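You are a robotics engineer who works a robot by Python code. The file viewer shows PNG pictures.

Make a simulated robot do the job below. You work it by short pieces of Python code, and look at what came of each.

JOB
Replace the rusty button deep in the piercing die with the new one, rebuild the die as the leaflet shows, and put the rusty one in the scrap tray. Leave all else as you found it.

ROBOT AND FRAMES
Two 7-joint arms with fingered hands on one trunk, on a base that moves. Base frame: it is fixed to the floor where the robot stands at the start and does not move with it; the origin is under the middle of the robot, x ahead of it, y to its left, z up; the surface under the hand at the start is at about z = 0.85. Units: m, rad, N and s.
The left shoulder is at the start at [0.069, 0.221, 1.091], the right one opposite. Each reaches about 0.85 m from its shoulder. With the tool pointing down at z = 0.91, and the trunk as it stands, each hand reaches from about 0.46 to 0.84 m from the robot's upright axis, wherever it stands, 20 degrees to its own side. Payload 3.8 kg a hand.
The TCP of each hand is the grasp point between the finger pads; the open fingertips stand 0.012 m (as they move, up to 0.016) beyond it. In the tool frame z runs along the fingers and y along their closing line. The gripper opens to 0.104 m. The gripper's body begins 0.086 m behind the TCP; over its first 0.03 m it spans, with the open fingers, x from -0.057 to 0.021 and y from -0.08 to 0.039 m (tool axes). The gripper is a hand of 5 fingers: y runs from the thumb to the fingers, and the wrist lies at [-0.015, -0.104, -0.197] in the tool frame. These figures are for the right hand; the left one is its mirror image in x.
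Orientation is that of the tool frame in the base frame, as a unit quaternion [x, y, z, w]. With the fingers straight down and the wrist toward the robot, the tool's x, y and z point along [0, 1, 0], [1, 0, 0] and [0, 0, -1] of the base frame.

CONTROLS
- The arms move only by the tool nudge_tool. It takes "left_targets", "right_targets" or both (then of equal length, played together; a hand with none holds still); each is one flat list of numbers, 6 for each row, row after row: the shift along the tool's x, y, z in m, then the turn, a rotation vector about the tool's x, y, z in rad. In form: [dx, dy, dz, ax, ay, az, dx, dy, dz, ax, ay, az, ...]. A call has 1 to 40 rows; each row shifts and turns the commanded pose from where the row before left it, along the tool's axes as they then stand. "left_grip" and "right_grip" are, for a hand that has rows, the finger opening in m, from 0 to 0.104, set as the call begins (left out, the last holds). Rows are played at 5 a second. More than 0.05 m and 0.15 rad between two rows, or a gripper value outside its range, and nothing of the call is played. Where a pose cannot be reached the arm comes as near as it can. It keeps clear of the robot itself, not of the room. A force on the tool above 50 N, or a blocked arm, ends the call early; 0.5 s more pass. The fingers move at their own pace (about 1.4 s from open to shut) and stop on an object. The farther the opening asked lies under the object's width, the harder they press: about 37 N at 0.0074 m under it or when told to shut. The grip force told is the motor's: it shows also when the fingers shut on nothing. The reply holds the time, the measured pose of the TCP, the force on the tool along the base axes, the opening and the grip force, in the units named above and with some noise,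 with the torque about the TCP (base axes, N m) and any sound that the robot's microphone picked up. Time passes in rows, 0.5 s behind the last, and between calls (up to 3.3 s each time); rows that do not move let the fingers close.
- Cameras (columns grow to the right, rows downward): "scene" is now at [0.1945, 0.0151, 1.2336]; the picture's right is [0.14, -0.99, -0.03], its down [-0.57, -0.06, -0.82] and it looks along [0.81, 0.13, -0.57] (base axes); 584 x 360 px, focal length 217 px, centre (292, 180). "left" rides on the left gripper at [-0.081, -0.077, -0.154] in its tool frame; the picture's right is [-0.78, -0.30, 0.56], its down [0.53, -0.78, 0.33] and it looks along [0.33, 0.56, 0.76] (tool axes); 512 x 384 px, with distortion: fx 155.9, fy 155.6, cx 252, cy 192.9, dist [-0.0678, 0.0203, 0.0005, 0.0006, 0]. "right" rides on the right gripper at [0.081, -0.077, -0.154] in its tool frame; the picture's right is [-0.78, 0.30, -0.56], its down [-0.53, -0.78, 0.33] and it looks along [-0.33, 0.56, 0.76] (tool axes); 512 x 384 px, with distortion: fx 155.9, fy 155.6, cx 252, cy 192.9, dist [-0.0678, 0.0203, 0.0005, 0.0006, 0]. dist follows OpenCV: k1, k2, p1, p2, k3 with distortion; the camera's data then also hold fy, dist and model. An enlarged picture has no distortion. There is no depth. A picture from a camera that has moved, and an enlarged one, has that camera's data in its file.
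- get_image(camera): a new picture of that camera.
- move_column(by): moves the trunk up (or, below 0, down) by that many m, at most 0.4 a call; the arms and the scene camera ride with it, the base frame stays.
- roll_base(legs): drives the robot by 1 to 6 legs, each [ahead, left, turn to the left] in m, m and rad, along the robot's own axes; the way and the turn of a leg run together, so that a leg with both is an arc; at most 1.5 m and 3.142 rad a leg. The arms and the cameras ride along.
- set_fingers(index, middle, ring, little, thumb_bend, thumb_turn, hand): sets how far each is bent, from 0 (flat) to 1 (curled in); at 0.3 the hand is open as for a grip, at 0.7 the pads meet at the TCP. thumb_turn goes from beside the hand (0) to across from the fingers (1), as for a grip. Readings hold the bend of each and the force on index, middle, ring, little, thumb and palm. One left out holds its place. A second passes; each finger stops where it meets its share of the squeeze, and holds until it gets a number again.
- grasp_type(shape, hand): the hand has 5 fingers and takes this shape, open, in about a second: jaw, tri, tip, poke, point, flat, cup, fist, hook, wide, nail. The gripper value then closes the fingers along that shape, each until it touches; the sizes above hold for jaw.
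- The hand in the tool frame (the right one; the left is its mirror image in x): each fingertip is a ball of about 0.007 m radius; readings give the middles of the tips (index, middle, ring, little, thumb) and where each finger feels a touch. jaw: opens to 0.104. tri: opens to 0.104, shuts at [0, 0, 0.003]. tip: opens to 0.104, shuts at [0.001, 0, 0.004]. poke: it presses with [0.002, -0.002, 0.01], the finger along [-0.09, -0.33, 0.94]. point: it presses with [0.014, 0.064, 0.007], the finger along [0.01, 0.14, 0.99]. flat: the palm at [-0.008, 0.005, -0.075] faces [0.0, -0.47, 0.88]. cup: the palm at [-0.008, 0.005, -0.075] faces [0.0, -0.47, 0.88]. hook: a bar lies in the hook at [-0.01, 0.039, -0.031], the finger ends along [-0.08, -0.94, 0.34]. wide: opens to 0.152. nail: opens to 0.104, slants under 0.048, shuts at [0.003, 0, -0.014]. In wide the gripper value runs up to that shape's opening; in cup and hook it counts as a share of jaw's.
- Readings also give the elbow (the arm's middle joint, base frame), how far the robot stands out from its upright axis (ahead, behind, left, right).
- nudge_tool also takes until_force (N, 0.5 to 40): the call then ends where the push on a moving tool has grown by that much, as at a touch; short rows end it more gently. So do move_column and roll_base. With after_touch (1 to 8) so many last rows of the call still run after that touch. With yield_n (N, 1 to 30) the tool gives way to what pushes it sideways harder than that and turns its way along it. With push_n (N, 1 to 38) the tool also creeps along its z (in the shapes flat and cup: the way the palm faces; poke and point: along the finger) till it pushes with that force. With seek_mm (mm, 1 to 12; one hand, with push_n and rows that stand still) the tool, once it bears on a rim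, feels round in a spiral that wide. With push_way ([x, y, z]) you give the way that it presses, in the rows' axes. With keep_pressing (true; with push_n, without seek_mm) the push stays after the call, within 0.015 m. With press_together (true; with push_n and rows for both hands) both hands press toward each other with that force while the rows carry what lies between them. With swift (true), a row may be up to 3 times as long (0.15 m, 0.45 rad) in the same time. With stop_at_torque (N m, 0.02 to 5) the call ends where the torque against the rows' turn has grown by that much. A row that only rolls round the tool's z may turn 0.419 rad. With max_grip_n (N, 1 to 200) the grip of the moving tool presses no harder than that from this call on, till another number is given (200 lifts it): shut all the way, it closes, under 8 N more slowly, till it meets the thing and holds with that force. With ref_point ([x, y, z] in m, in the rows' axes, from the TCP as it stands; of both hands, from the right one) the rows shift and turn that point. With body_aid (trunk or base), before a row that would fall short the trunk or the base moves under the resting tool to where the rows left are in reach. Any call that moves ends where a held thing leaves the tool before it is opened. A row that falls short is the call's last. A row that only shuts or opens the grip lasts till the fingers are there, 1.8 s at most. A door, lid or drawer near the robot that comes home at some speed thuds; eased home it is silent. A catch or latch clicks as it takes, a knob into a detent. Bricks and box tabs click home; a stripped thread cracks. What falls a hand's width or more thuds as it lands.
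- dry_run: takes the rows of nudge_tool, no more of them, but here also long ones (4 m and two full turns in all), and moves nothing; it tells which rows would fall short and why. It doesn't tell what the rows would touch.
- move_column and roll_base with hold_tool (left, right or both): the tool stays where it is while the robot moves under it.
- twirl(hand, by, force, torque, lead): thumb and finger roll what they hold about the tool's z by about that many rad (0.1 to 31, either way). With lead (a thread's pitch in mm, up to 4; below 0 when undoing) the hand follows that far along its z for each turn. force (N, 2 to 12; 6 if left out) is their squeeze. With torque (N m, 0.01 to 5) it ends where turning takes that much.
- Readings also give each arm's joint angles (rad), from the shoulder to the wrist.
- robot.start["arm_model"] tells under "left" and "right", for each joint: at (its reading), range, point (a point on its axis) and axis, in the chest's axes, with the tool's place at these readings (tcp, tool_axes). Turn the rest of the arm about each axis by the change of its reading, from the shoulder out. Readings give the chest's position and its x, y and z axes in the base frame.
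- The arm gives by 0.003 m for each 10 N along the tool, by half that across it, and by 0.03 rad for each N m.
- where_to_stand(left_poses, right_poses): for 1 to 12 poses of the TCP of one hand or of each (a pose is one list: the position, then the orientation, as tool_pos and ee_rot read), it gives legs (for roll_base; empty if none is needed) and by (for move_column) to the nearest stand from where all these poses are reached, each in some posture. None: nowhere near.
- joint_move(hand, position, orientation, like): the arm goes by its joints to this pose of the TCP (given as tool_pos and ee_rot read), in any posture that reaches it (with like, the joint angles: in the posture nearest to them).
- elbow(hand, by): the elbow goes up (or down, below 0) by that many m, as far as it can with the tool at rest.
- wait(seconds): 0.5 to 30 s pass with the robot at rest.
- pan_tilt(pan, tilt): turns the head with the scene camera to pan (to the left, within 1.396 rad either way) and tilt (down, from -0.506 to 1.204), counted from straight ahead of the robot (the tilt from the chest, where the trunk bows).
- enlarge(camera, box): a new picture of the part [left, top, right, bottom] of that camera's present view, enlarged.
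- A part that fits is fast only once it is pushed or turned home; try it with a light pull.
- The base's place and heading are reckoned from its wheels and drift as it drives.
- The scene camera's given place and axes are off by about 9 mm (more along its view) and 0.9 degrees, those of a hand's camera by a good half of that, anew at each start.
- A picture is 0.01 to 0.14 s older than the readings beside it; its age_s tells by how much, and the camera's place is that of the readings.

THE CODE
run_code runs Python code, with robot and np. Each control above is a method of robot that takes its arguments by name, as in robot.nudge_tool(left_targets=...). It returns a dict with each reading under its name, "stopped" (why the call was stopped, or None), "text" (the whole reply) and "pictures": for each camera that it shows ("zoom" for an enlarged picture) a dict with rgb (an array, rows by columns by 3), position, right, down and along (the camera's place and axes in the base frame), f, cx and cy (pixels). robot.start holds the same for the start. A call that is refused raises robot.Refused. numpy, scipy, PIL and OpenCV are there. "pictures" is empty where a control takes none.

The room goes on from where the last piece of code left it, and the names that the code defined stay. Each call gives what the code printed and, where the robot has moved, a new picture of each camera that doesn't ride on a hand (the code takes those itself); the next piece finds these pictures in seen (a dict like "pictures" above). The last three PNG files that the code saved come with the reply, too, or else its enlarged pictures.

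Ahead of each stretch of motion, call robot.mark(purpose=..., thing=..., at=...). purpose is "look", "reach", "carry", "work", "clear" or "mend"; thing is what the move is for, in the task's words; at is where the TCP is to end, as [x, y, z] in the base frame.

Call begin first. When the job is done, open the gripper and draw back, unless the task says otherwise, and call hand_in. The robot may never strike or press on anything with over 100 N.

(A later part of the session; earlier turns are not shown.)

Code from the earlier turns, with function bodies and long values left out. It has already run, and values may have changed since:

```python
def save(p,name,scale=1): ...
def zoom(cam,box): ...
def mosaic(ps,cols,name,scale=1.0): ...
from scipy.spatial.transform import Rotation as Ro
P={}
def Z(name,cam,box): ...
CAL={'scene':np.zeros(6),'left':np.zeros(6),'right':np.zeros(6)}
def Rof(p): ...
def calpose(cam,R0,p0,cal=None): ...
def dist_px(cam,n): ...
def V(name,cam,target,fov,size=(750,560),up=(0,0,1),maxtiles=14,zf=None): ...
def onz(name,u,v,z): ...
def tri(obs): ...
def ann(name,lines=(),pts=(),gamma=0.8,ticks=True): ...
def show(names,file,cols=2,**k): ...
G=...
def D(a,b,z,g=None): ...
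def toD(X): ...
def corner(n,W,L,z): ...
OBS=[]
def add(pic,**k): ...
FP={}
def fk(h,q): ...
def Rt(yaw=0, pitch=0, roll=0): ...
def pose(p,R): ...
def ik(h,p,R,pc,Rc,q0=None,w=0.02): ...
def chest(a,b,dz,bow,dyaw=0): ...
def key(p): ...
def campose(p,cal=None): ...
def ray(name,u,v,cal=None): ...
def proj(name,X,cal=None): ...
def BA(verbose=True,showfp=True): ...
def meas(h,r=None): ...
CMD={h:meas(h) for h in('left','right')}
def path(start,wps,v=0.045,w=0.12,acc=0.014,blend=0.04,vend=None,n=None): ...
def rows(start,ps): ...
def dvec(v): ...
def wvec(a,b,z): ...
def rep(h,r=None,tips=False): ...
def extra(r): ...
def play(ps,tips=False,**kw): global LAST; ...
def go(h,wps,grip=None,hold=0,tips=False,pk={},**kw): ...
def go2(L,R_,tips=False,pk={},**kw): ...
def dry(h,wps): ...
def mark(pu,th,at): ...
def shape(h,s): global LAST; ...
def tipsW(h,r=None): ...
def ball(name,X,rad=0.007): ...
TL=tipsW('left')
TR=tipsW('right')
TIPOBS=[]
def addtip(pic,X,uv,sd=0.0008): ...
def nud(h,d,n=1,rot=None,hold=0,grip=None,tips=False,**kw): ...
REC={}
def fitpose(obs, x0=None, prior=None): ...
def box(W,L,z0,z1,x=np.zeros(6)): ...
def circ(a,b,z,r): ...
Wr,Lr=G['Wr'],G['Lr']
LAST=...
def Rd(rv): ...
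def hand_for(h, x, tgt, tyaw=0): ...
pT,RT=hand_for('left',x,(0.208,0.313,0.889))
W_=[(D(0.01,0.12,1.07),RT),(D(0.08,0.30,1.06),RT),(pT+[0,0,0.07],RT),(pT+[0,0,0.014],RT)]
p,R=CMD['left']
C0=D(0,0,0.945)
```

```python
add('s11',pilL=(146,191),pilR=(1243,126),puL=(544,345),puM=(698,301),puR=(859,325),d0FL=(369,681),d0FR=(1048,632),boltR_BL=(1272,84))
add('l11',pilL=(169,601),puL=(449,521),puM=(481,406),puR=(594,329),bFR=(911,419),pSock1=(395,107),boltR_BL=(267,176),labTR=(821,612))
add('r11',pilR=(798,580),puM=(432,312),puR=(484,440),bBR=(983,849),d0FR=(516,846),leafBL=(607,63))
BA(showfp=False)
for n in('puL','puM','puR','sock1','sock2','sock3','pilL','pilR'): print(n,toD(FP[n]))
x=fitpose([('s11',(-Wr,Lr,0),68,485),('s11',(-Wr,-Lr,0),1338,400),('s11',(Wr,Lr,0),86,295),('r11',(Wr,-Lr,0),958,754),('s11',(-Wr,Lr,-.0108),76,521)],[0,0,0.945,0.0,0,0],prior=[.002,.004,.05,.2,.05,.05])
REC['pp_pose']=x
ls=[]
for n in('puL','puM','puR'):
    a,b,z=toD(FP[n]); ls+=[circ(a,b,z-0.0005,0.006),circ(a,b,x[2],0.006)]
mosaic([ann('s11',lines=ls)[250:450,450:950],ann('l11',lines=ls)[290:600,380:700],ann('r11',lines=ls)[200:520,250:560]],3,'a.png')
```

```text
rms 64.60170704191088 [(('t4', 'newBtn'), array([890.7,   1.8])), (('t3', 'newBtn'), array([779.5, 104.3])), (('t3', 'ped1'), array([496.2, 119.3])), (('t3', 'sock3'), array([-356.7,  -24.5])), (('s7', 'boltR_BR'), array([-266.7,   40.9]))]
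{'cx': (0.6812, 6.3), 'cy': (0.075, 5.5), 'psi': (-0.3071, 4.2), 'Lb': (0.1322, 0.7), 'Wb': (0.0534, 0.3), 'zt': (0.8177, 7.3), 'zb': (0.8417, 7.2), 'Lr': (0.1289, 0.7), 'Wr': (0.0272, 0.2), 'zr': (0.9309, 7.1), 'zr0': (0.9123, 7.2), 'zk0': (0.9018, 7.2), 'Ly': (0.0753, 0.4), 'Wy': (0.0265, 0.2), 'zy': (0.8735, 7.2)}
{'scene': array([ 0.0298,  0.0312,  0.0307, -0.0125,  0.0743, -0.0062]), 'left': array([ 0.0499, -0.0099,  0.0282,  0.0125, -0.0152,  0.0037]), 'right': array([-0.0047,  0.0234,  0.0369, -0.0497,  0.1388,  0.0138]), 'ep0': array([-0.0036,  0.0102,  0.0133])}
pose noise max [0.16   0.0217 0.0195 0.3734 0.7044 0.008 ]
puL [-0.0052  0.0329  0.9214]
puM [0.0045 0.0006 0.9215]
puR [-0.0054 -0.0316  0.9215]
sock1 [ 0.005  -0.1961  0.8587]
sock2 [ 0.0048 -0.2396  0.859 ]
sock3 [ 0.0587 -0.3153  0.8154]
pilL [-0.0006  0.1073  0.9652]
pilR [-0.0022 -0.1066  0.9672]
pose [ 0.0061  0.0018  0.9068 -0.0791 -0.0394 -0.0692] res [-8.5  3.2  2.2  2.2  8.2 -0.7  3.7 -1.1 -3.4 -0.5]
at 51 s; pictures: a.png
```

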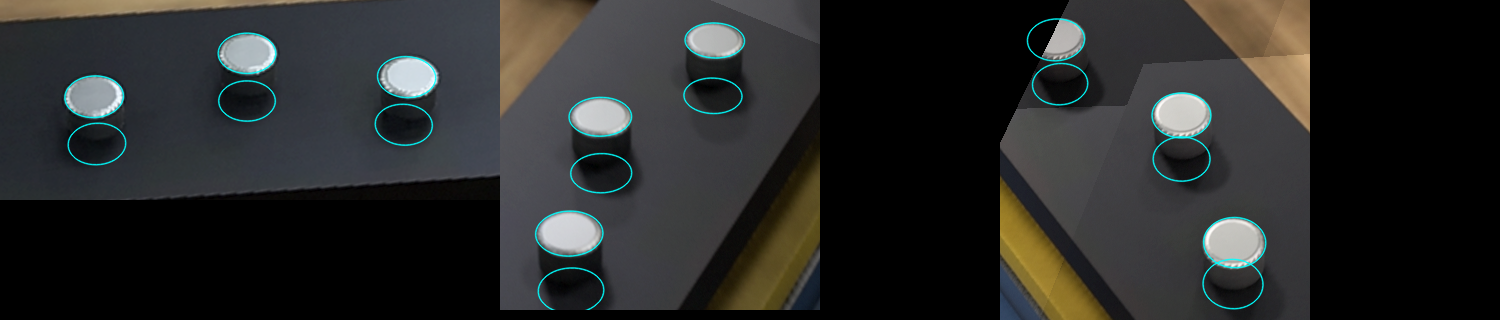

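```python
old={'scene':np.array([-0.0019,-0.0013,0.0026,-0.0118,-0.0003,-0.0098]),'left':np.array([-0.0009,0.0007,-0.0064,0.0087,-0.0086,-0.0009]),'right':np.array([0.0003,0,0.0097,-0.006,0.0021,0.0038])}
for new,oldn,src,tg,fov in(('c1','t1','l10',TL,.13),('c2','t2','s10',TL,.10),('c3','t3','r10',TR,.16),('c4','t4','s10',TR,.16)):
    s=P[src]; Rc_,pc_=calpose(s['cam'],s['R0'],s['p0'],old); a=tg[[0,1,4]].mean(0)-pc_; d=np.linalg.norm(a); a/=d
    r_=np.cross(a,[0,0,1]); r_/=np.linalg.norm(r_)
    P[new]=dict(cam=s['cam'],R0=s['R0'],p0=s['p0'],Q=Rc_.T@np.stack([r_,np.cross(a,r_),a],1),f=750*d/fov,cx=375,cy=280)
    OBS[:]=[((new,)+o[1:] if o[0]==oldn else o) for o in OBS]; TIPOBS[:]=[((new,)+o[1:] if o[0]==oldn else o) for o in TIPOBS]
G.update(cx=0.6875,cy=0.1014,psi=-0.3032,Lb=0.135,Wb=0.0549,zt=0.8495,zb=0.8738,Lr=0.132,Wr=0.0277,zr=0.9644,zr0=0.9454,zk0=0.9346,Ly=0.0769,Wy=0.0274,zy=0.9061)
CAL.clear(); CAL.update({'scene':np.array([0.0015,-0.0006,0.005,-0.0113,0.0003,-0.0095]),'left':np.array([0.002,-0.002,-0.0052,0.0094,-0.0085,-0.0004]),'right':np.array([0.0023,0.0008,0.0132,-0.0063,0.0023,0.0047]),'ep0':np.array([-0.0004,0.0038,0.0027])}); FP.clear()
_V=V
def V(name,*a,**k):
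    assert not any(o[0]==name for o in OBS+TIPOBS), 'name in use'
    return _V(name,*a,**k)
BA(showfp=False)
for n in('puL','puM','puR','sock1','sock2','sock3','pilL','pilR','newBtn'): print(n,toD(FP[n]))
x=fitpose([('s11',(-Wr,Lr,0),68,485),('s11',(-Wr,-Lr,0),1338,400),('s11',(Wr,Lr,0),86,295),('r11',(Wr,-Lr,0),958,754),('s11',(-Wr,Lr,-.0108),76,521)],[0,0,0.945,0.0,0,0],prior=[.002,.004,.05,.2,.05,.05])
REC['pp_pose']=x
ls=[]
for n in('puL','puM','puR'):
    a,b,z=toD(FP[n]); ls+=[circ(a,b,z-0.0005,0.006),circ(a,b,x[2],0.006)]
mosaic([ann('s11',lines=ls)[250:450,450:950],ann('l11',lines=ls)[290:600,380:700],ann('r11',lines=ls)[200:520,250:560]],3,'a.png')
```

```text
rms 0.8394772897192779 [(('s8', 'boltL_FR'), array([-0.2,  4.3])), (('r1', 'd0FL'), array([0.7, 3.5])), (('r1', 'yFR'), array([1.2, 3.2])), (('s1', 'yFL'), array([ 0.9, -3.2])), (('s8', 'rBL'), array([-3.1, -2.6]))]
{'cx': (0.6871, 0.5), 'cy': (0.1013, 0.4), 'psi': (-0.3026, 1.3), 'Lb': (0.1348, 0.2), 'Wb': (0.0548, 0.1), 'zt': (0.85, 0.7), 'zb': (0.8743, 0.6), 'Lr': (0.1319, 0.2), 'Wr': (0.0277, 0.1), 'zr': (0.9648, 0.5), 'zr0': (0.9458, 0.6), 'zk0': (0.935, 0.6), 'Ly': (0.0768, 0.1), 'Wy': (0.0273, 0.1), 'zy': (0.9065, 0.7)}
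{'scene': array([ 0.0016, -0.0003,  0.0051, -0.0109,  0.0001, -0.01  ]), 'left': array([ 0.0022, -0.0017, -0.0054,  0.0096, -0.0087, -0.0014]), 'right': array([ 0.0025,  0.0009,  0.0132, -0.0062,  0.0027,  0.0043]), 'ep0': array([-0.0003,  0.0038,  0.0027])}
pose noise max [0.0005 0.0004 0.0003 0.0007 0.0015 0.0011]
puL [-0.0048  0.0333  0.9546]
puM [0.0051 0.0001 0.9546]
puR [-0.0049 -0.0332  0.9545]
sock1 [ 0.005  -0.2004  0.891 ]
sock2 [ 0.0051 -0.2453  0.891 ]
sock3 [ 0.0056 -0.2905  0.8907]
pilL [-0.0001  0.1098  0.9994]
pilR [-0.0003 -0.1099  0.9996]
newBtn [ 0.1417 -0.3795  0.8763]
pose [ 0.0004  0.0001  0.9456 -0.0044 -0.0099 -0.0035] res [-1.2  0.6  0.6  0.5  0.5  0.5  0.7 -0.1 -0.2 -0.9]
at 51 s; pictures: a.png
```

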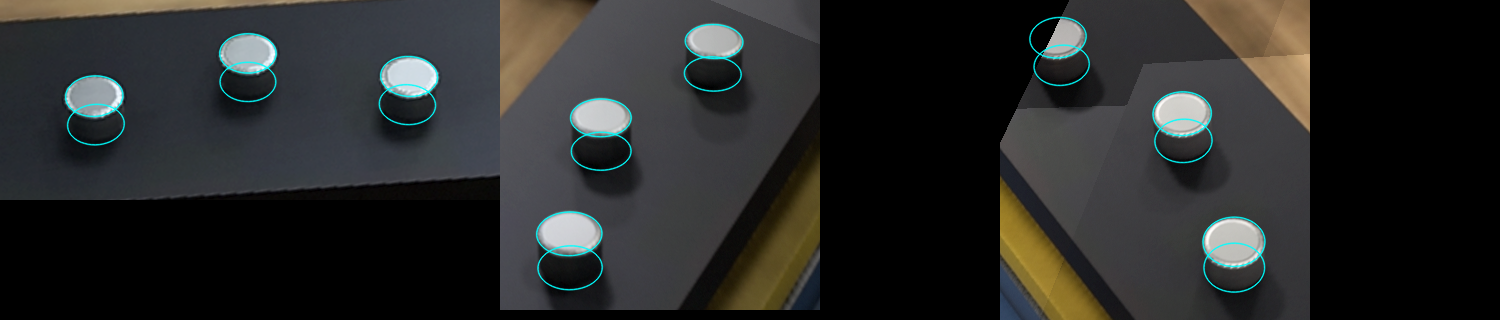

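```python
PU={n:toD(FP[n]) for n in('puL','puM','puR')}
a,b,_=PU['puR']
mark('reach','right punch',D(a,b-0.003,0.97))
shape('right','nail')
CMD['right']=meas('right')
go('right',[(D(a-0.005,-0.10,1.045),Rt()),(D(a,b-0.003,1.02),Rt()),(D(a,b-0.003,0.965),Rt())],grip=0.024,tips=True,pk=dict(blend=0.04,vend=0.01))
T=tipsW('right'); c=T[[0,4]].mean(0); print(toD(T[0]),toD(T[4]))
def look(c,fov=0.07,cams=('right','scene','left'),lines=lambda n:[],size=(750,560),file='a.png'):
    for k in cams: V('v'+k[0],k,c,fov,size,maxtiles=4)
    mosaic([ann('v'+k[0],lines=lines('v'+k[0])) for k in cams],2,file)
look(c-[0,0,0.008],0.08,lines=lambda n:[ball(n,x) for x in T[[0,4]]])
```

```text
right t 52.4 D [-0.0422 -0.2663  1.0614] rot [ 0.002 -0.004  0.002] cmd-err [-1.4  0.2  1.4] F [-0.  -0.2  0.4] T [-0.01 -0.   -0.01] w 0.0976 gf 0.0 [0.0, 0.0, 0.0, 0.1, 0.0, 0.0] stop: None
   tips [[0.0002, 0.058, 0.0019], [-0.009, -0.0039, -0.0418], [-0.0253, -0.0066, -0.0522], [-0.0366, -0.0085, -0.0541], [-0.0003, -0.0585, 0.0017]] bend [0.31, 0.9, 0.93, 0.91, 0.33, 0.97] q [1.154, 1.232, -0.812, 2.025, 1.122, -1.386, 0.695] elbow [-0.4019 -0.4639  1.1598]
right t 55.1 D [-0.0054 -0.0352  0.9653] rot [0.    0.    0.002] cmd-err [-0.5  1.   0.3] F [-0.3  0.1  0.1] T [ 0.03 -0.02  0.03] w 0.0244 gf 0.0 [0.0, 0.0, 0.0, 0.1, 0.0, 0.1] stop: None
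   tips [[0.0028, 0.0191, -0.0132], [-0.0093, -0.0045, -0.0461], [-0.025, -0.0067, -0.0551], [-0.0359, -0.0084, -0.0622], [0.0024, -0.0202, -0.0146]] bend [0.71, 0.93, 0.95, 0.96, 0.5, 1.0] q [1.206, 0.55, -1.141, 1.808, 0.649, -1.52, 1.07] elbow [-0.271  -0.3289  1.0921]
   > right joints allow a turn about the tool's z of: [2.269, -2.618]
[ 0.0137 -0.0323  0.9785] [-0.0256 -0.0328  0.9799]
at 55 s; pictures: scene, a.png
```

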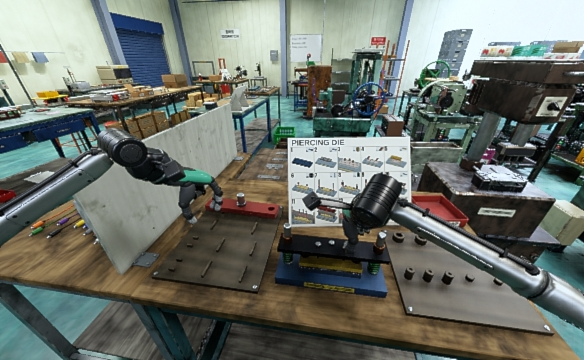

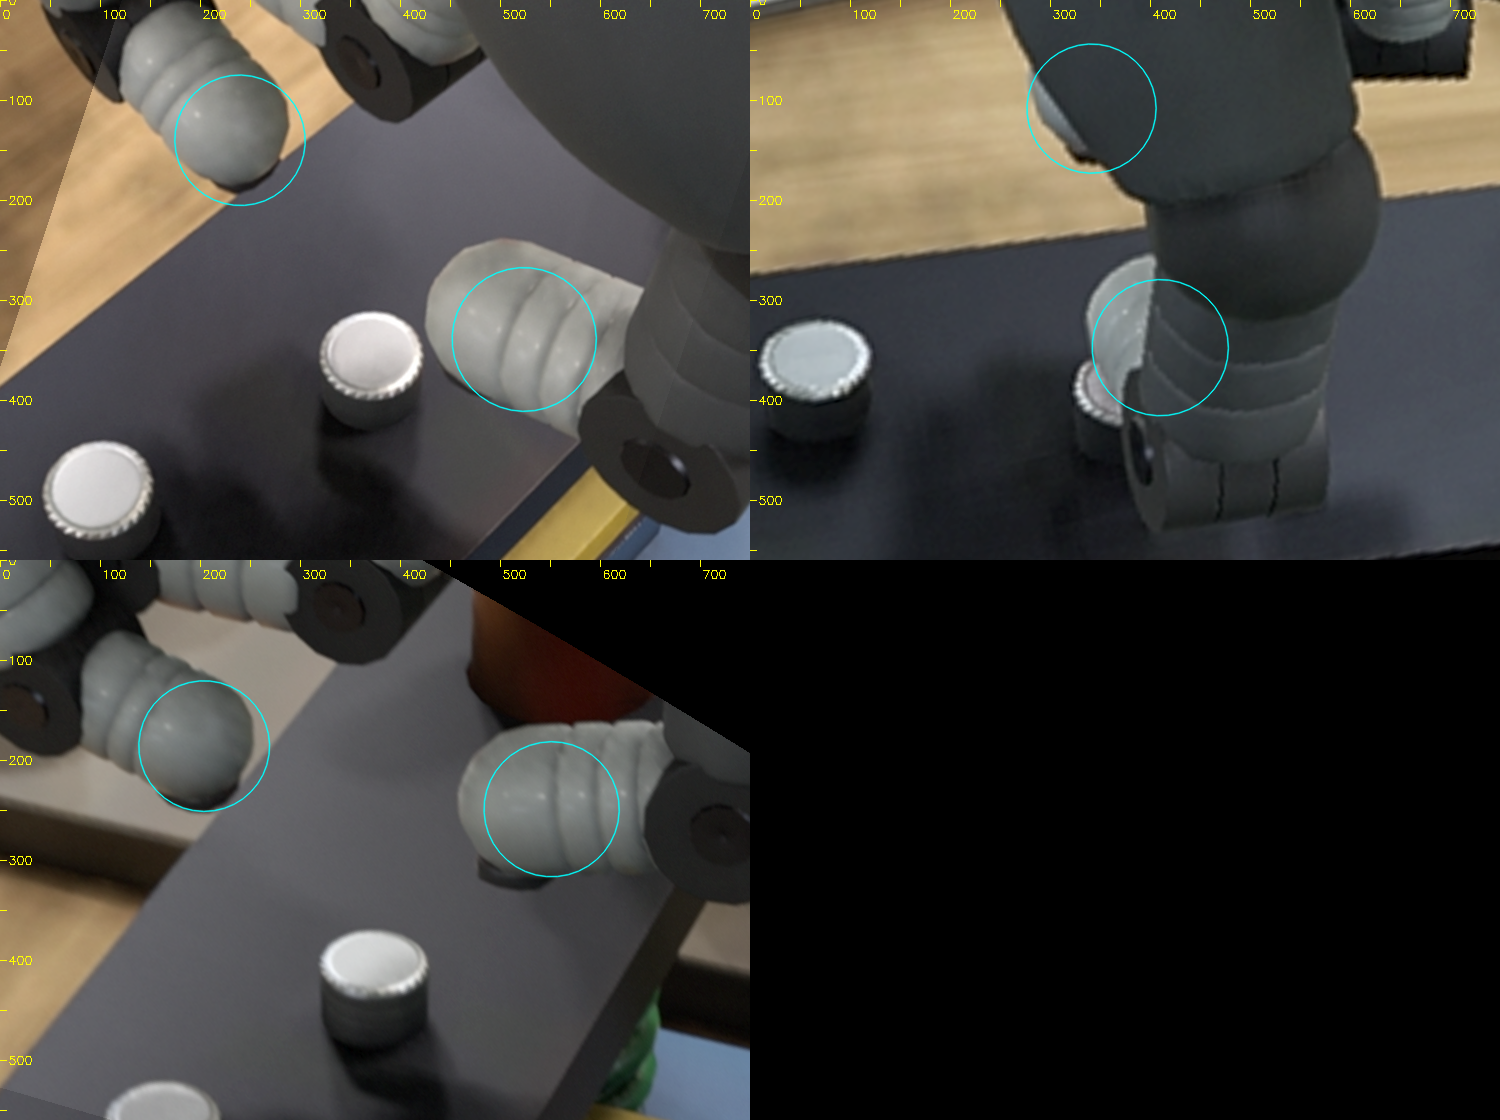

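```python
mark('reach','right punch',D(a,b-0.0026,0.939))
CMD['right']=meas('right')
go('right',[(D(a,b-0.0026,0.95),Rt()),(D(a,b-0.0026,0.936),Rt())],tips=True,pk=dict(v=0.005,acc=0.005,vend=0.001,blend=0.003),until_force=2)
T=tipsW('right'); c=T[[0,4]].mean(0); print(toD(T[0]),toD(T[4]))
look(c,0.06)
```

```text
right t 57.2 D [-0.0035 -0.0379  0.9402] rot [0.    0.    0.002] cmd-err [ 1.4 -2.1  4.2] F [-0.2 -0.7  0.9] T [-0.01 -0.    0.  ] w 0.0238 gf 0.0 [1.7, 0.0, 0.0, 0.1, 0.0, 0.0] stop: stopped in row 8 (right hand): the force on the tool changed by as much as was asked; the commanded pose now lies on the row's line, as far along as the tool got
   tips [[0.0028, 0.0191, -0.0132], [-0.0093, -0.0045, -0.0461], [-0.025, -0.0067, -0.0551], [-0.0359, -0.0084, -0.0622], [0.0024, -0.0202, -0.0146]] bend [0.72, 0.93, 0.95, 0.96, 0.5, 1.0] q [1.162, 0.555, -1.161, 1.794, 0.609, -1.473, 1.079] elbow [-0.2777 -0.33    1.0824]
   > right_touch: [[0.0058, 0.0156, -0.0069], -, -, -, -]
   > right joints allow a turn about the tool's z of: [2.269, -2.618]
   > stopped in row 8 (right hand): the force on the tool changed by as much as was asked; the commanded pose now lies on the row's line, as far along as the tool got
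[ 0.0156 -0.0351  0.9534] [-0.0237 -0.0355  0.9548]
at 57 s; pictures: scene, a.png
```

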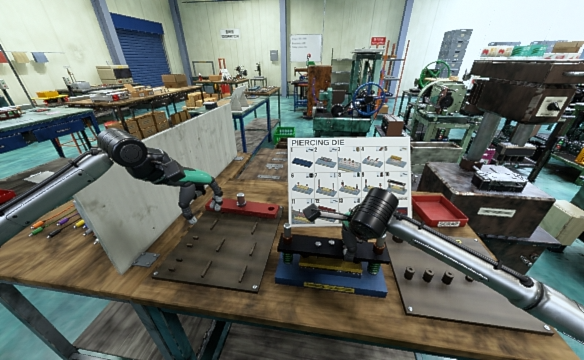

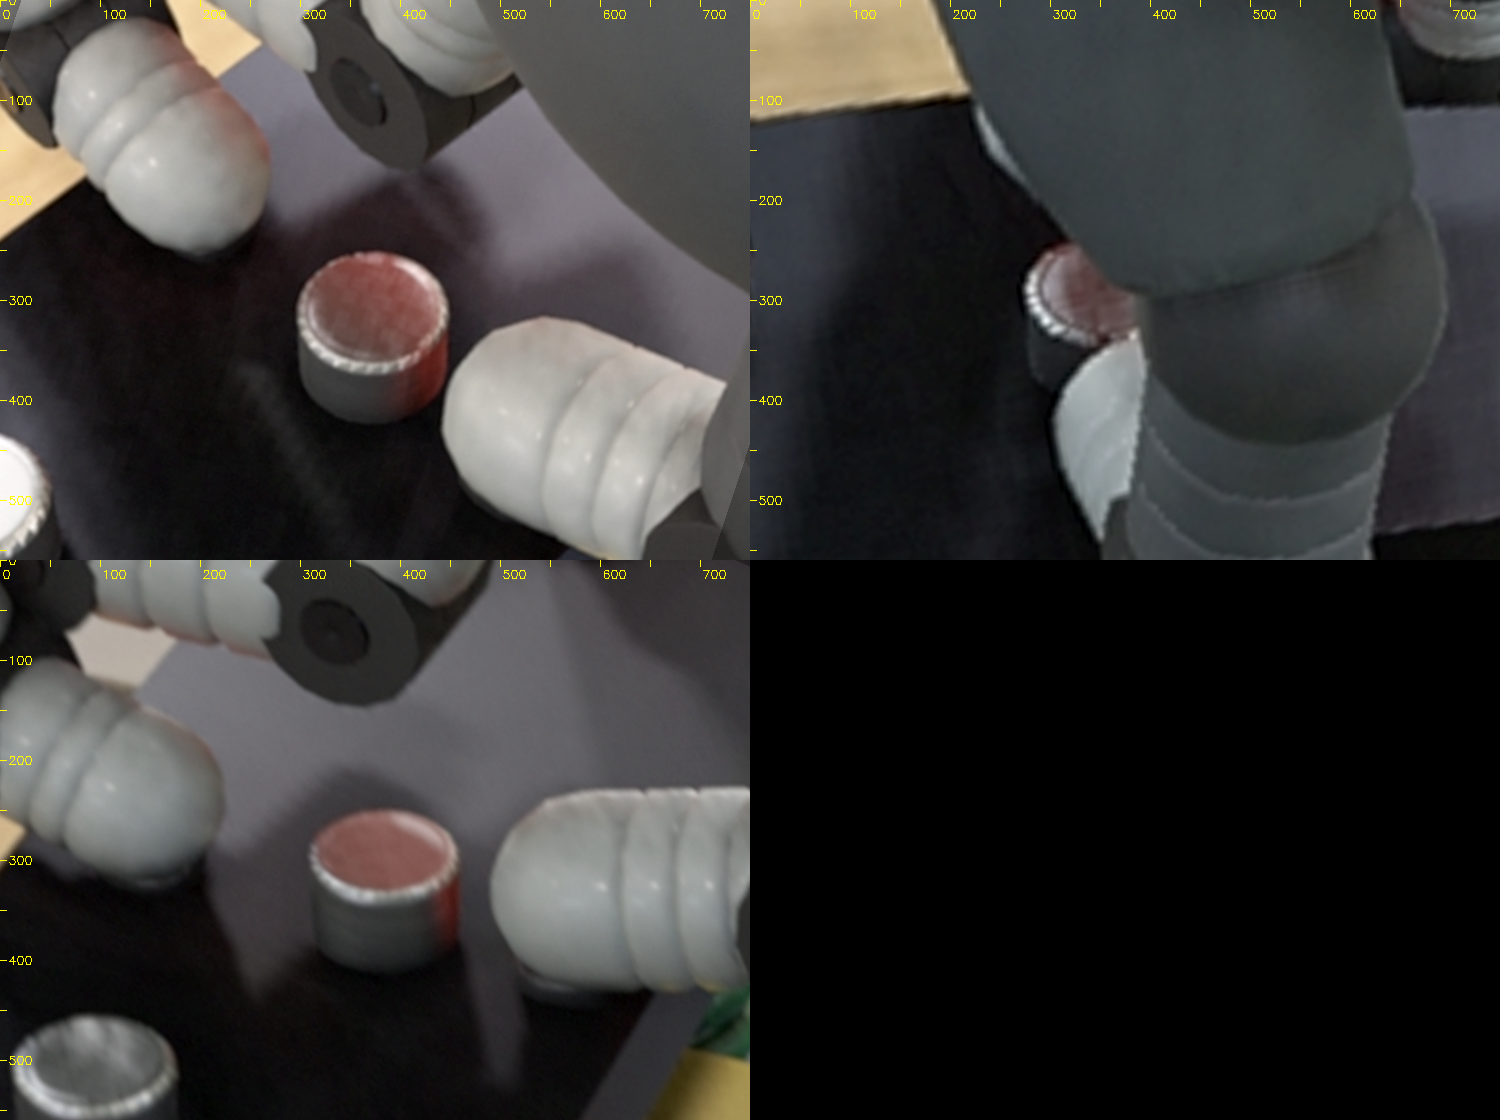

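```python
ti=tri([('vr',188,173),('vl',137,238)]); tt=tri([('vr',540,420),('vl',590,335)]); hd=tri([('vr',373,306),('vl',384,288)])
print(toD(ti[0]),ti[1],toD(tt[0]),tt[1],toD(hd[0]),hd[1])
p,R=meas('right'); print('tool frame',R.T@(ti[0]-p),R.T@(tt[0]-p),R.T@(hd[0]-p))
```

```text
[ 0.0155 -0.0329  0.9542] [0.0004 0.0004] [-0.0229 -0.0335  0.9552] [0.0001 0.0001] [-0.0062 -0.0326  0.9555] [0.0003 0.0003]
tool frame [ 0.0049  0.019  -0.014 ] [ 0.0045 -0.0194 -0.015 ] [ 0.0053 -0.0027 -0.0153]
at 57 s; pictures: none, as the robot has not moved
```

```python
def cvec(pic,tcp): return P[pic]['R0'].T@(np.array(tcp)-P[pic]['p0'])
print('R',cvec('r1',[0.45,-0.1092,1.0568]),cvec('r6',[0.5679,0.0494,1.157]),cvec('vr',LAST['right_tool_pos']))
print('L',cvec('l1',[0.5022,0.3281,1.0291]),cvec('l6',[0.7483,0.4513,1.1288]),cvec('vl',LAST['left_tool_pos']))
g=robot.get_image(camera='right'); print({k:v for k,v in g.items() if k not in('pictures',)})
print(toD(P['vr']['p0']),toD(P['vl']['p0']),toD(P['l11']['p0']),toD(P['r10']['p0']),toD(P['r11']['p0']),toD(P['s11']['p0']),toD(P['vs']['p0']))
for n in('vr','vl','vs'): print(n,proj(n,FP['puR']))
print(toD(onz('vr',373,306,0.9546)),toD(onz('vl',384,288,0.9546)),toD(onz('vs',345,287,0.9546)))
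```

```text
R [-0.0004  0.0357  0.1877] [0.0017 0.035  0.1884] [0.0019 0.0354 0.1881]
L [0.0006 0.0364 0.1858] [0.0004 0.0352 0.1865] [0.0004 0.035  0.1869]
{'stopped': None, 'text': 'taken', 'taken': ''}
[-0.0811  0.0455  1.0941] [-0.1209  0.2637  1.1821] [-0.1209  0.2635  1.182 ] [-0.1193 -0.1857  1.2163] [-0.1194 -0.1848  1.2154] [-0.4051  0.0375  1.3524] [-0.4053  0.0376  1.3523]
vr [363.9466 297.8713]
vl [374.3178 292.5987]
vs [350.4156 286.6309]
[-0.006  -0.033   0.9546] [-0.0054 -0.0339  0.9546] [-0.0049 -0.0327  0.9546]
at 57 s; pictures: none, as the robot has not moved
```

```python
mark('reach','right punch',CMD['right'][0]+wvec(-0.002,0,0))
r=nud('right',(-0.002,0.0,0),1,hold=4,grip=0.0,tips=True,max_grip_n=5,push_n=2)
T=tipsW('right'); c=T[[0,4]].mean(0); print(toD(T[0]),toD(T[4]))
look(c,0.06)
```

```text
right t 58.7 D [-0.0065 -0.0364  0.94  ] rot [0.    0.    0.002] cmd-err [-1.   1.5 -0.2] F [ 1.  -0.8  1.2] T [-0.02  0.02  0.01] w 0.0081 gf 3.5 [5.0, 0.0, 0.0, 0.1, 3.0, 0.0] stop: None
   tips [[0.0035, 0.01, -0.0137], [-0.0084, -0.0041, -0.0518], [-0.0251, -0.0079, -0.0588], [-0.0357, -0.008, -0.0654], [0.0029, -0.0134, -0.0147]] bend [0.75, 0.96, 0.98, 0.98, 0.5, 1.0] q [1.161, 0.559, -1.159, 1.803, 0.609, -1.477, 1.08] elbow [-0.2792 -0.3287  1.0836]
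   > left_mean force: [0.04, 0.13, 0.17]
   > right_mean force: [0.48, -0.38, 1.28]
   > right_touch: [[0.0055, 0.0072, -0.0112], -, -, -, [0.0042, -0.007, -0.0141]]
   > right joints allow a turn about the tool's z of: [2.269, -2.618]
[ 0.0035 -0.0329  0.9537] [-0.0199 -0.0335  0.9547]
at 59 s; pictures: scene, a.png
```

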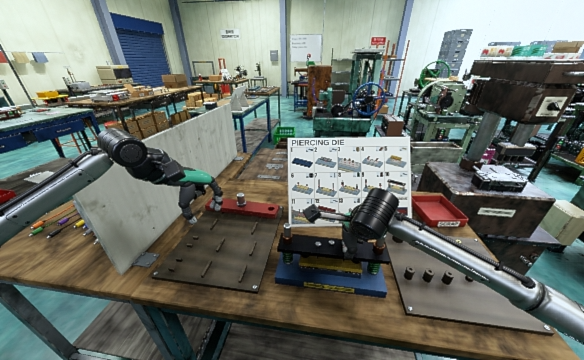

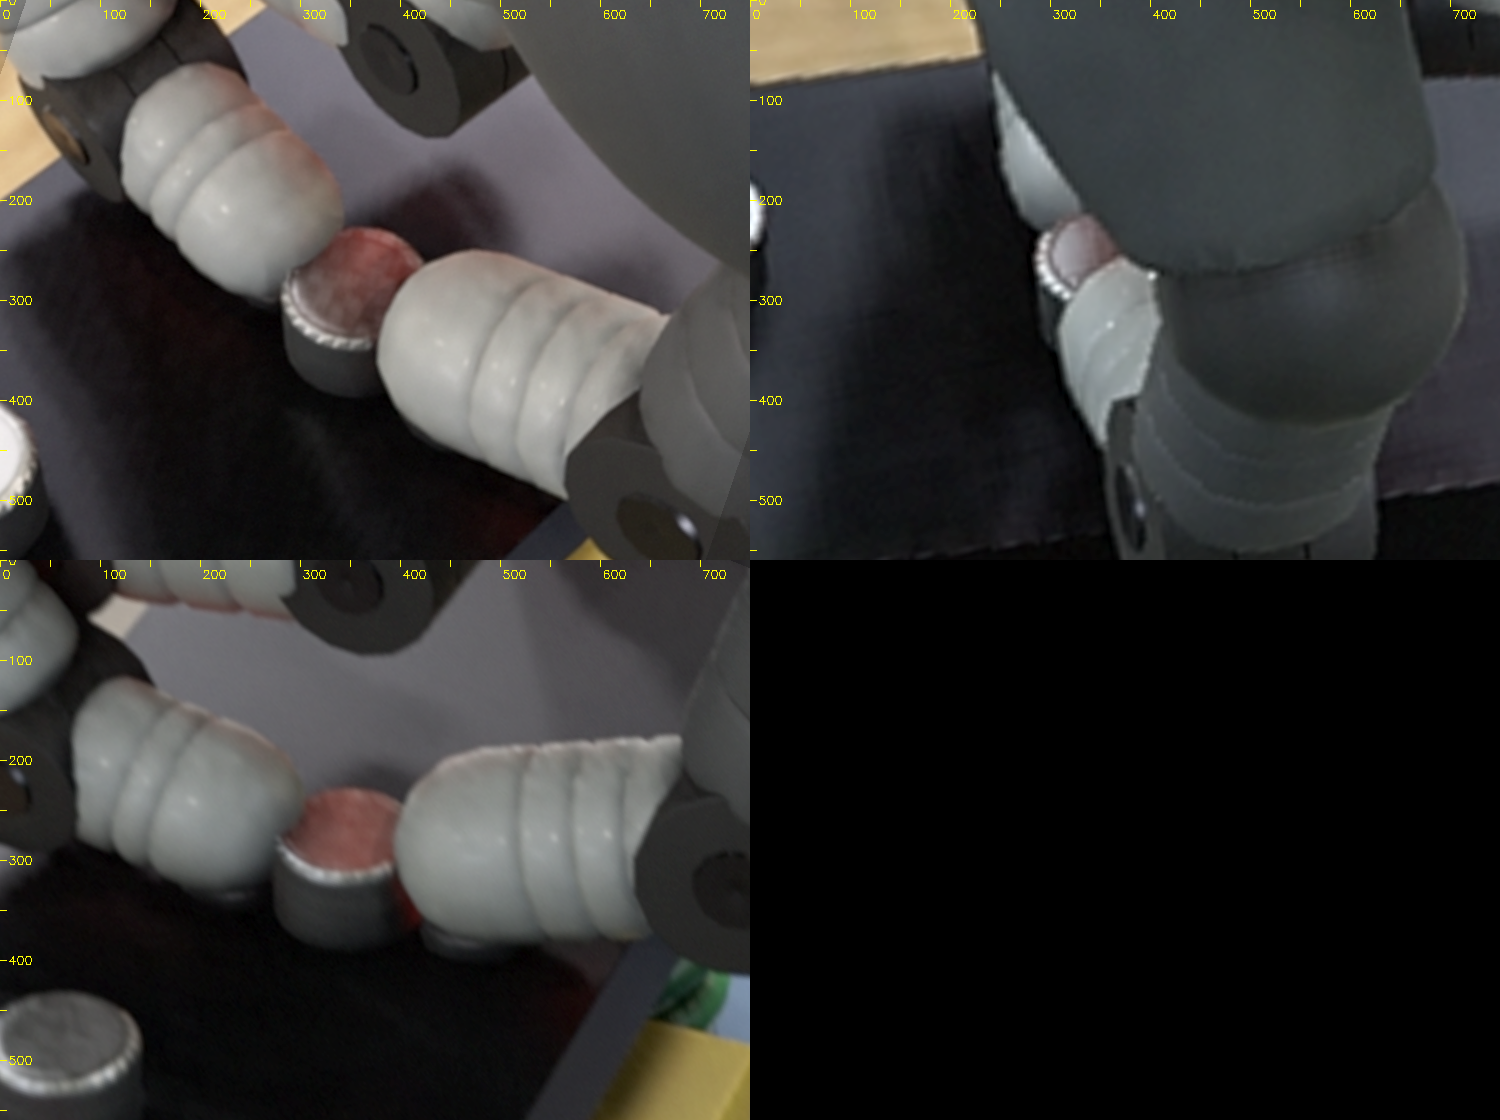

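```python
REC['puR_grasp']=meas('right')
mark('carry','right punch',CMD['right'][0]+[0,0,0.025])
r=nud('right',(0,0,0.025),5,hold=0,tips=True)
T=tipsW('right'); c=T[[0,4]].mean(0); print(toD(T[0]),toD(T[4]))
look(c-[0,0,0.012],0.08)
```

```text
right t 60.8 D [-0.0075 -0.0385  0.9648] rot [0.    0.    0.002] cmd-err [-1.  -2.1 -0.2] F [ 0.1 -0.8  0.2] T [-0.01  0.03 -0.03] w 0.0077 gf 3.1 [2.4, 0.0, 0.0, 0.0, 2.1, 0.0] stop: None
   tips [[0.0035, 0.01, -0.0137], [-0.0089, -0.0035, -0.0529], [-0.0247, -0.0062, -0.0615], [-0.0363, -0.0068, -0.0659], [0.0027, -0.0136, -0.015]] bend [0.75, 0.97, 0.99, 1.0, 0.5, 1.0] q [1.19, 0.557, -1.129, 1.82, 0.642, -1.525, 1.066] elbow [-0.274  -0.3296  1.09  ]
   > right_touch: [[0.0037, 0.0049, -0.0131], -, -, -, [0.0039, -0.007, -0.0143]]
   > right joints allow a turn about the tool's z of: [2.269, -2.618]
[ 0.0025 -0.035   0.9785] [-0.0211 -0.0358  0.9798]
at 61 s; pictures: scene, a.png
```

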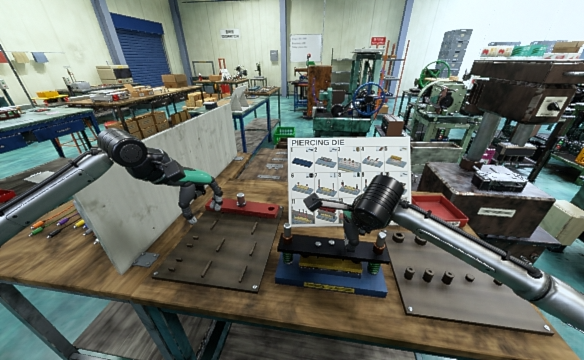

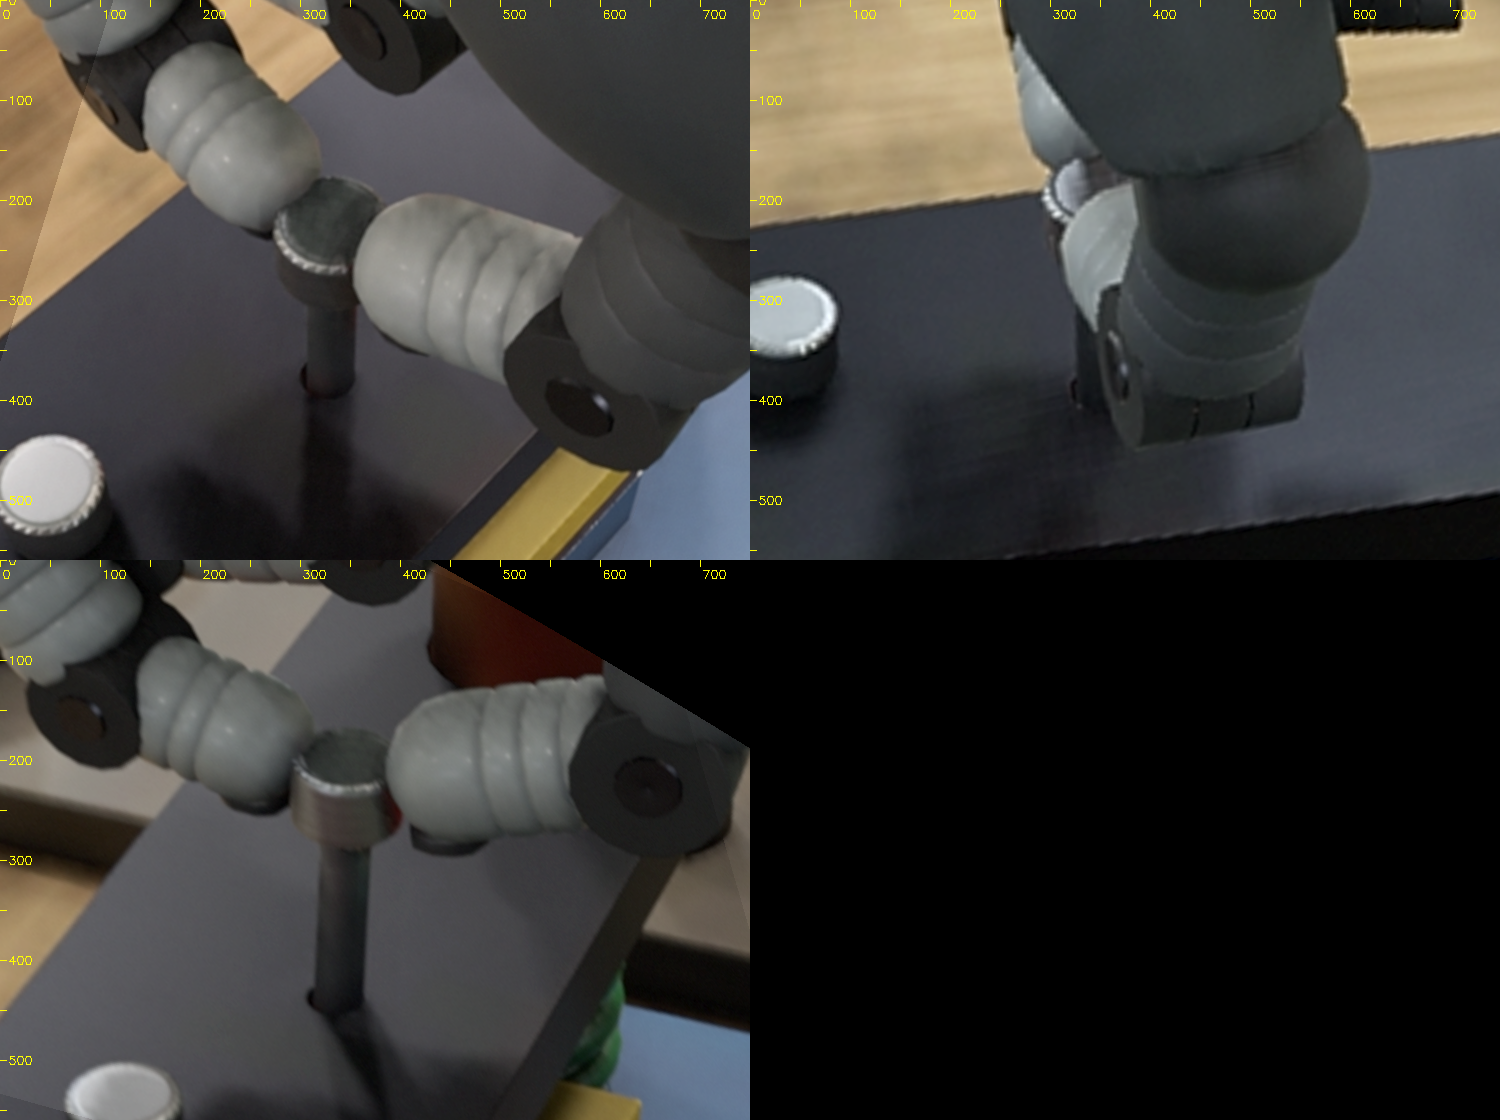

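```python
hd=toD(tri([('vr',329,222),('vl',344,199)])[0]); ho=toD(tri([('vr',327,379),('vl',335,440)])[0]); print(hd,ho)
d=ho-hd; mark('carry','right punch',CMD['right'][0]+[0,0,0.04])
p,R=CMD['right']; p2=p+wvec(d[0]*.8,d[1]*.8,0.005)
go('right',[(p2,R),(p2+[0,0,0.035],R)],tips=True,pk=dict(v=0.007,acc=0.004,blend=0.003))
T=tipsW('right'); c=T[[0,4]].mean(0); print(toD(T[0]),toD(T[4]))
look(c-[0,0,0.035],0.12)
```

```text
[-0.0074 -0.0309  0.9799] [-0.0059 -0.0312  0.948 ]
right t 62.5 D [-0.0048 -0.0383  1.0037] rot [0.    0.    0.002] cmd-err [ 0.5 -1.7 -1.3] F [-0.7 -0.8 -0.5] T [ 0.   -0.01 -0.01] w 0.0077 gf 2.4 [2.2, 0.0, 0.0, 0.0, 2.2, 0.0] stop: None
   tips [[0.0035, 0.01, -0.0137], [-0.0089, -0.0035, -0.0529], [-0.0247, -0.0062, -0.0615], [-0.0363, -0.0068, -0.0659], [0.0027, -0.0136, -0.015]] bend [0.75, 0.97, 0.99, 1.0, 0.5, 1.0] q [1.25, 0.538, -1.08, 1.817, 0.696, -1.595, 1.035] elbow [-0.2656 -0.3256  1.1059]
   > right_touch: [[0.0044, 0.0053, -0.0138], -, -, -, [0.0039, -0.0063, -0.014]]
   > right joints allow a turn about the tool's z of: [2.269, -2.618]
[ 0.0052 -0.0348  1.0174] [-0.0184 -0.0356  1.0187]
at 62 s; pictures: scene, a.png
```

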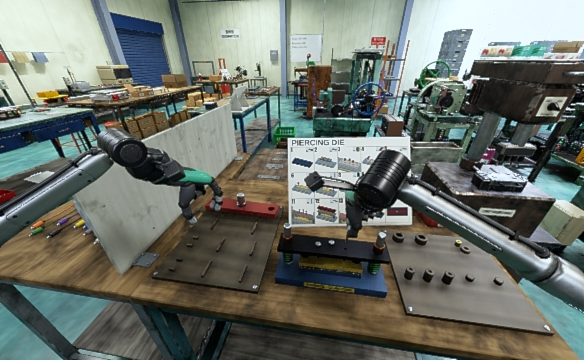

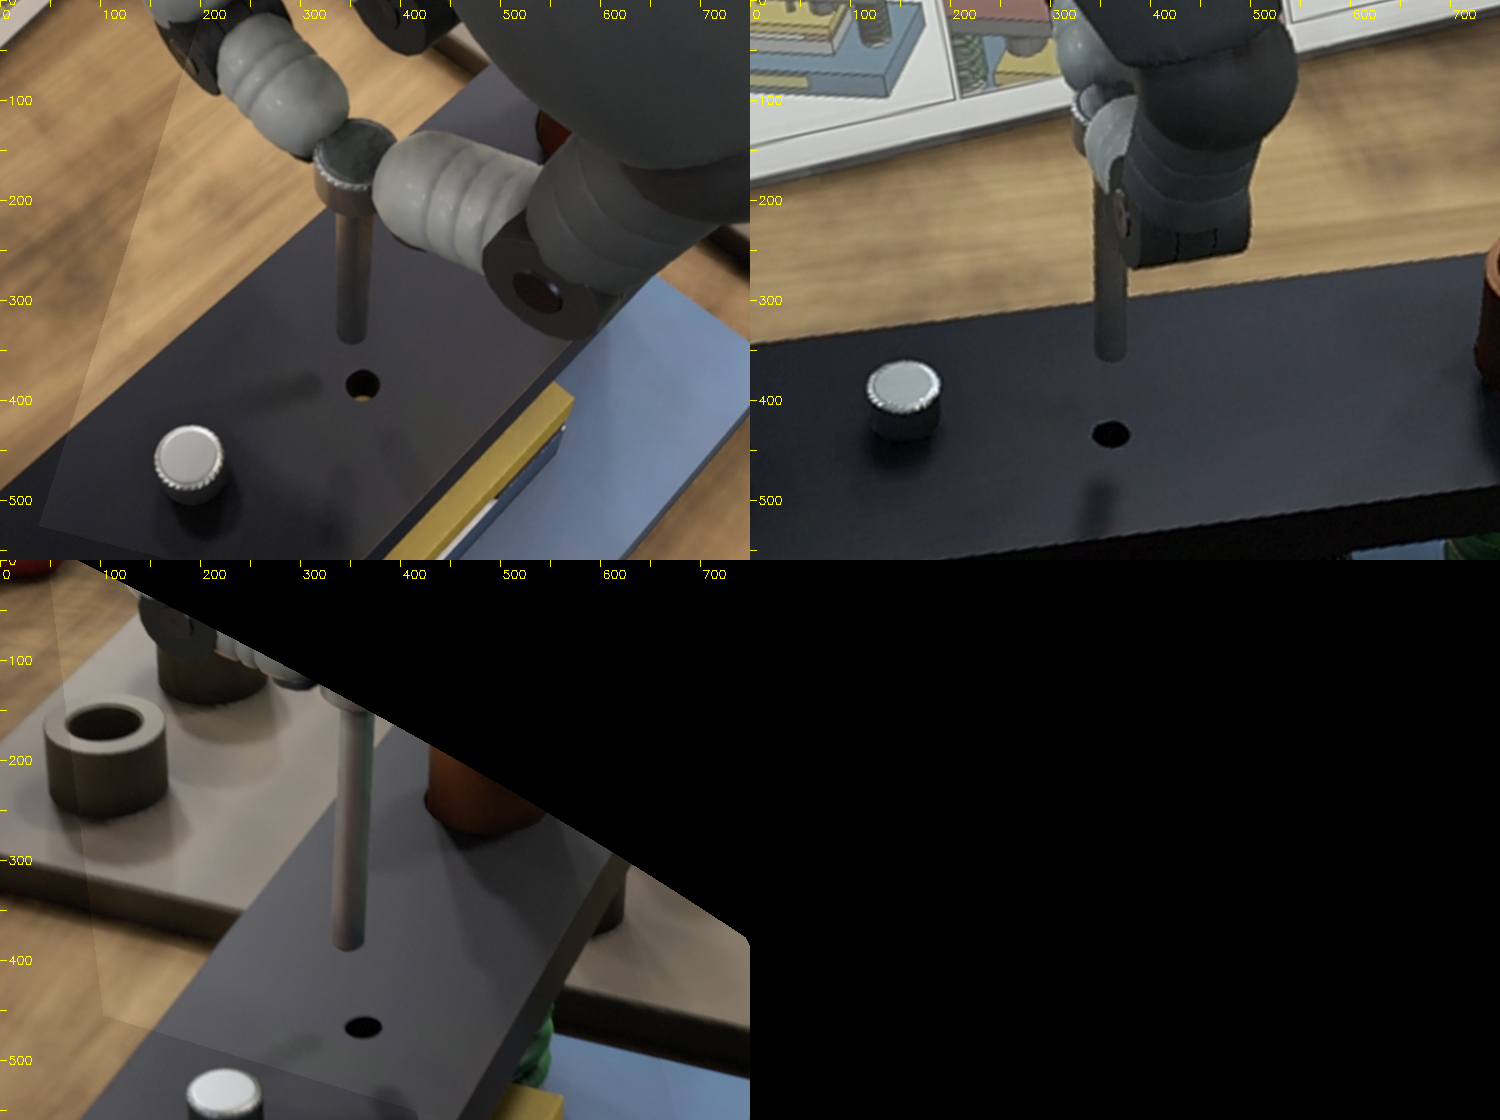

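```python
tip=tri([('vr',352,331),('vs',361,349),('vl',348,381)]); ho=tri([('vr',362,385),('vs',361,434),('vl',363,467)])
print(toD(tip[0]),tip[1],toD(ho[0]),ho[1])
p,R=meas('right'); hd=onz('vr',355,155,(p+R@[0,0,-0.0150])[2]); print(toD(hd),'len',np.linalg.norm(hd-tip[0]))
def align(v):  # rotation that turns v (head->tip) straight down
    v=v/np.linalg.norm(v); ax=np.cross(v,[0,0,-1.]); return Ro.from_rotvec(ax).as_matrix()
Q=align(tip[0]-hd); print('lean',dvec(Ro.from_matrix(Q).as_rotvec()))
def tip_to(h,tip,Q,tgt): p,R=meas(h); return tgt+Q@(p-tip),Q@R
s1=FP['sock1']; pT,RT=tip_to('right',tip[0],Q,s1+[0,0,0.005])
CMD['right']=meas('right')
mark('carry','right punch to its socket',pT)
go('right',[(D(-0.045,-0.10,1.025),RT),(pT+wvec(-0.01,0.01,0.06),RT),(pT+[0,0,0.02],RT),(pT,RT)],pk=dict(v=0.03,acc=0.008,vend=0.005,blend=0.035),tips=True)
look(s1+[0,0,0.025],0.10,cams=('right','scene'))
```

```text
[-0.0026 -0.0335  0.9637] [0.0003 0.0004 0.0002] [-0.0055 -0.0329  0.9471] [0.0002 0.0003 0.0001]
[-0.0059 -0.0321  1.0187] len 0.0550903176225418
lean [0.0253 0.0601 0.    ]
right t 65.3 D [ 0.004  -0.2044  0.937 ] rot [0.023 0.062 0.002] cmd-err [-1.3  1.9  1.1] F [-0.4 -1.1 -0.2] T [0.02 0.01 0.01] w 0.0077 gf 3.7 [2.1, 0.0, 0.1, 0.0, 2.1, 0.0] stop: None
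   tips [[0.0035, 0.01, -0.0137], [-0.0089, -0.0035, -0.0529], [-0.0247, -0.0062, -0.0615], [-0.0363, -0.0068, -0.0659], [0.0027, -0.0136, -0.015]] bend [0.75, 0.97, 0.99, 1.0, 0.5, 1.0] q [1.04, 0.948, -0.969, 1.808, 0.871, -1.274, 0.766] elbow [-0.3461 -0.4236  1.1002]
   > right_touch: [[0.0055, 0.0042, -0.0123], -, -, -, [0.0043, -0.0073, -0.0129]]
   > right joints allow a turn about the tool's z of: [2.618, -2.269]
at 65 s; pictures: scene, a.png
```

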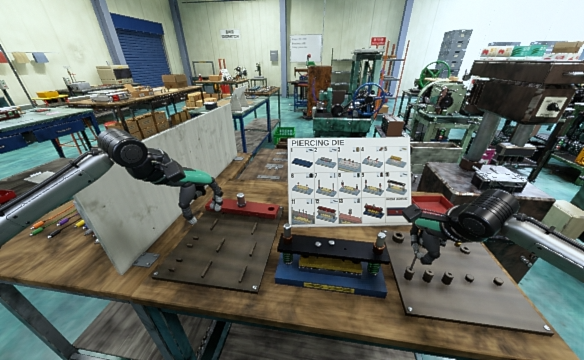

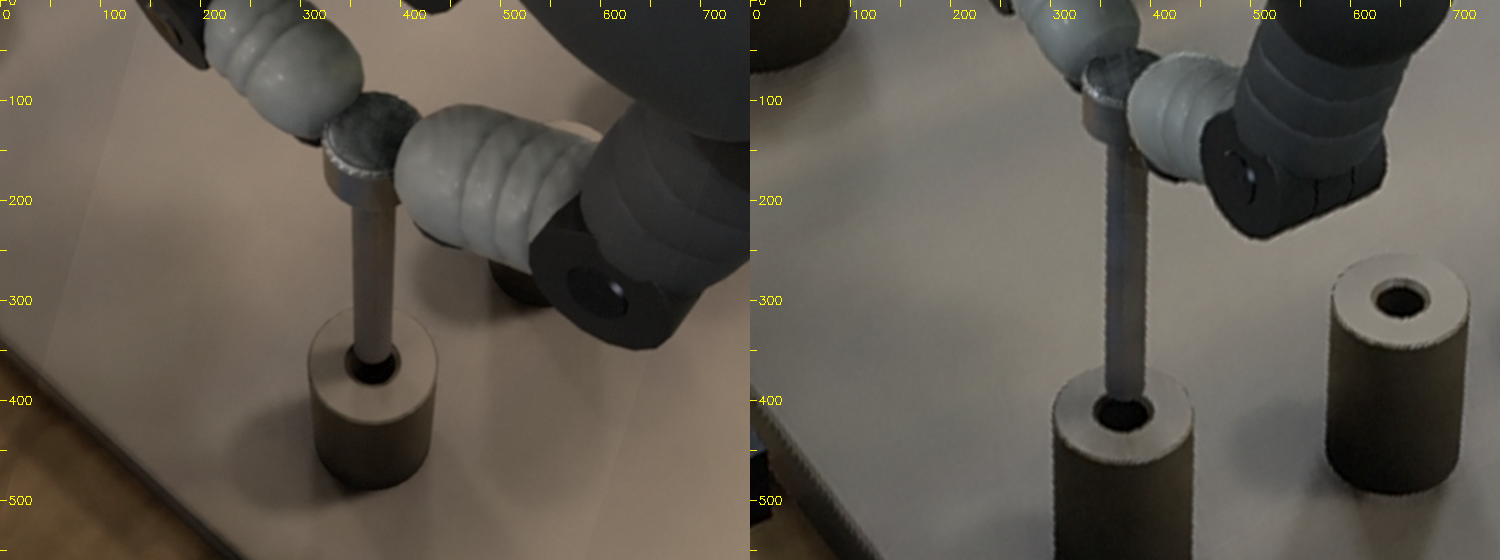

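```python
tip=tri([('vr',372,346),('vs',375,388)]); ho=tri([('vr',372,363),('vs',373,412)]); d=dvec(ho[0]-tip[0]); print(toD(tip[0]),toD(ho[0]),d)
p,R=CMD['right']; p2=p+wvec(d[0]*.7,d[1]*.7,-0.003)
mark('carry','right punch into its socket',p2+[0,0,-0.028])
go('right',[(p2,R),(p2+[0,0,-0.028],R)],pk=dict(v=0.005,acc=0.003,blend=0.002),tips=True,until_force=2)
look(s1+[0,0,0.015],0.10,cams=('right','scene'))
```

```text
[ 0.0051 -0.2001  0.896 ] [ 0.0044 -0.1993  0.8924] [-0.0007  0.0008 -0.0036]
right t 67.3 D [ 0.004  -0.205   0.9037] rot [0.023 0.062 0.002] cmd-err [-0.7  0.7 -1.2] F [ 0.3 -0.7 -0.4] T [ 0.03 -0.    0.01] w 0.0071 gf 2.9 [2.1, 0.0, 0.1, 0.0, 1.9, 0.0] stop: None
   tips [[0.0044, 0.0104, -0.0133], [-0.0089, -0.0035, -0.0529], [-0.0247, -0.0062, -0.0615], [-0.0363, -0.0068, -0.0659], [0.0027, -0.0136, -0.015]] bend [0.74, 0.97, 0.99, 1.0, 0.5, 1.0] q [0.988, 0.941, -0.988, 1.789, 0.822, -1.211, 0.778] elbow [-0.3528 -0.4195  1.0936]
   > right_touch: [[0.0051, 0.0054, -0.0134], -, -, -, [0.0038, -0.0072, -0.0125]]
   > right joints allow a turn about the tool's z of: [2.618, -2.269]
at 67 s; pictures: scene, a.png
```

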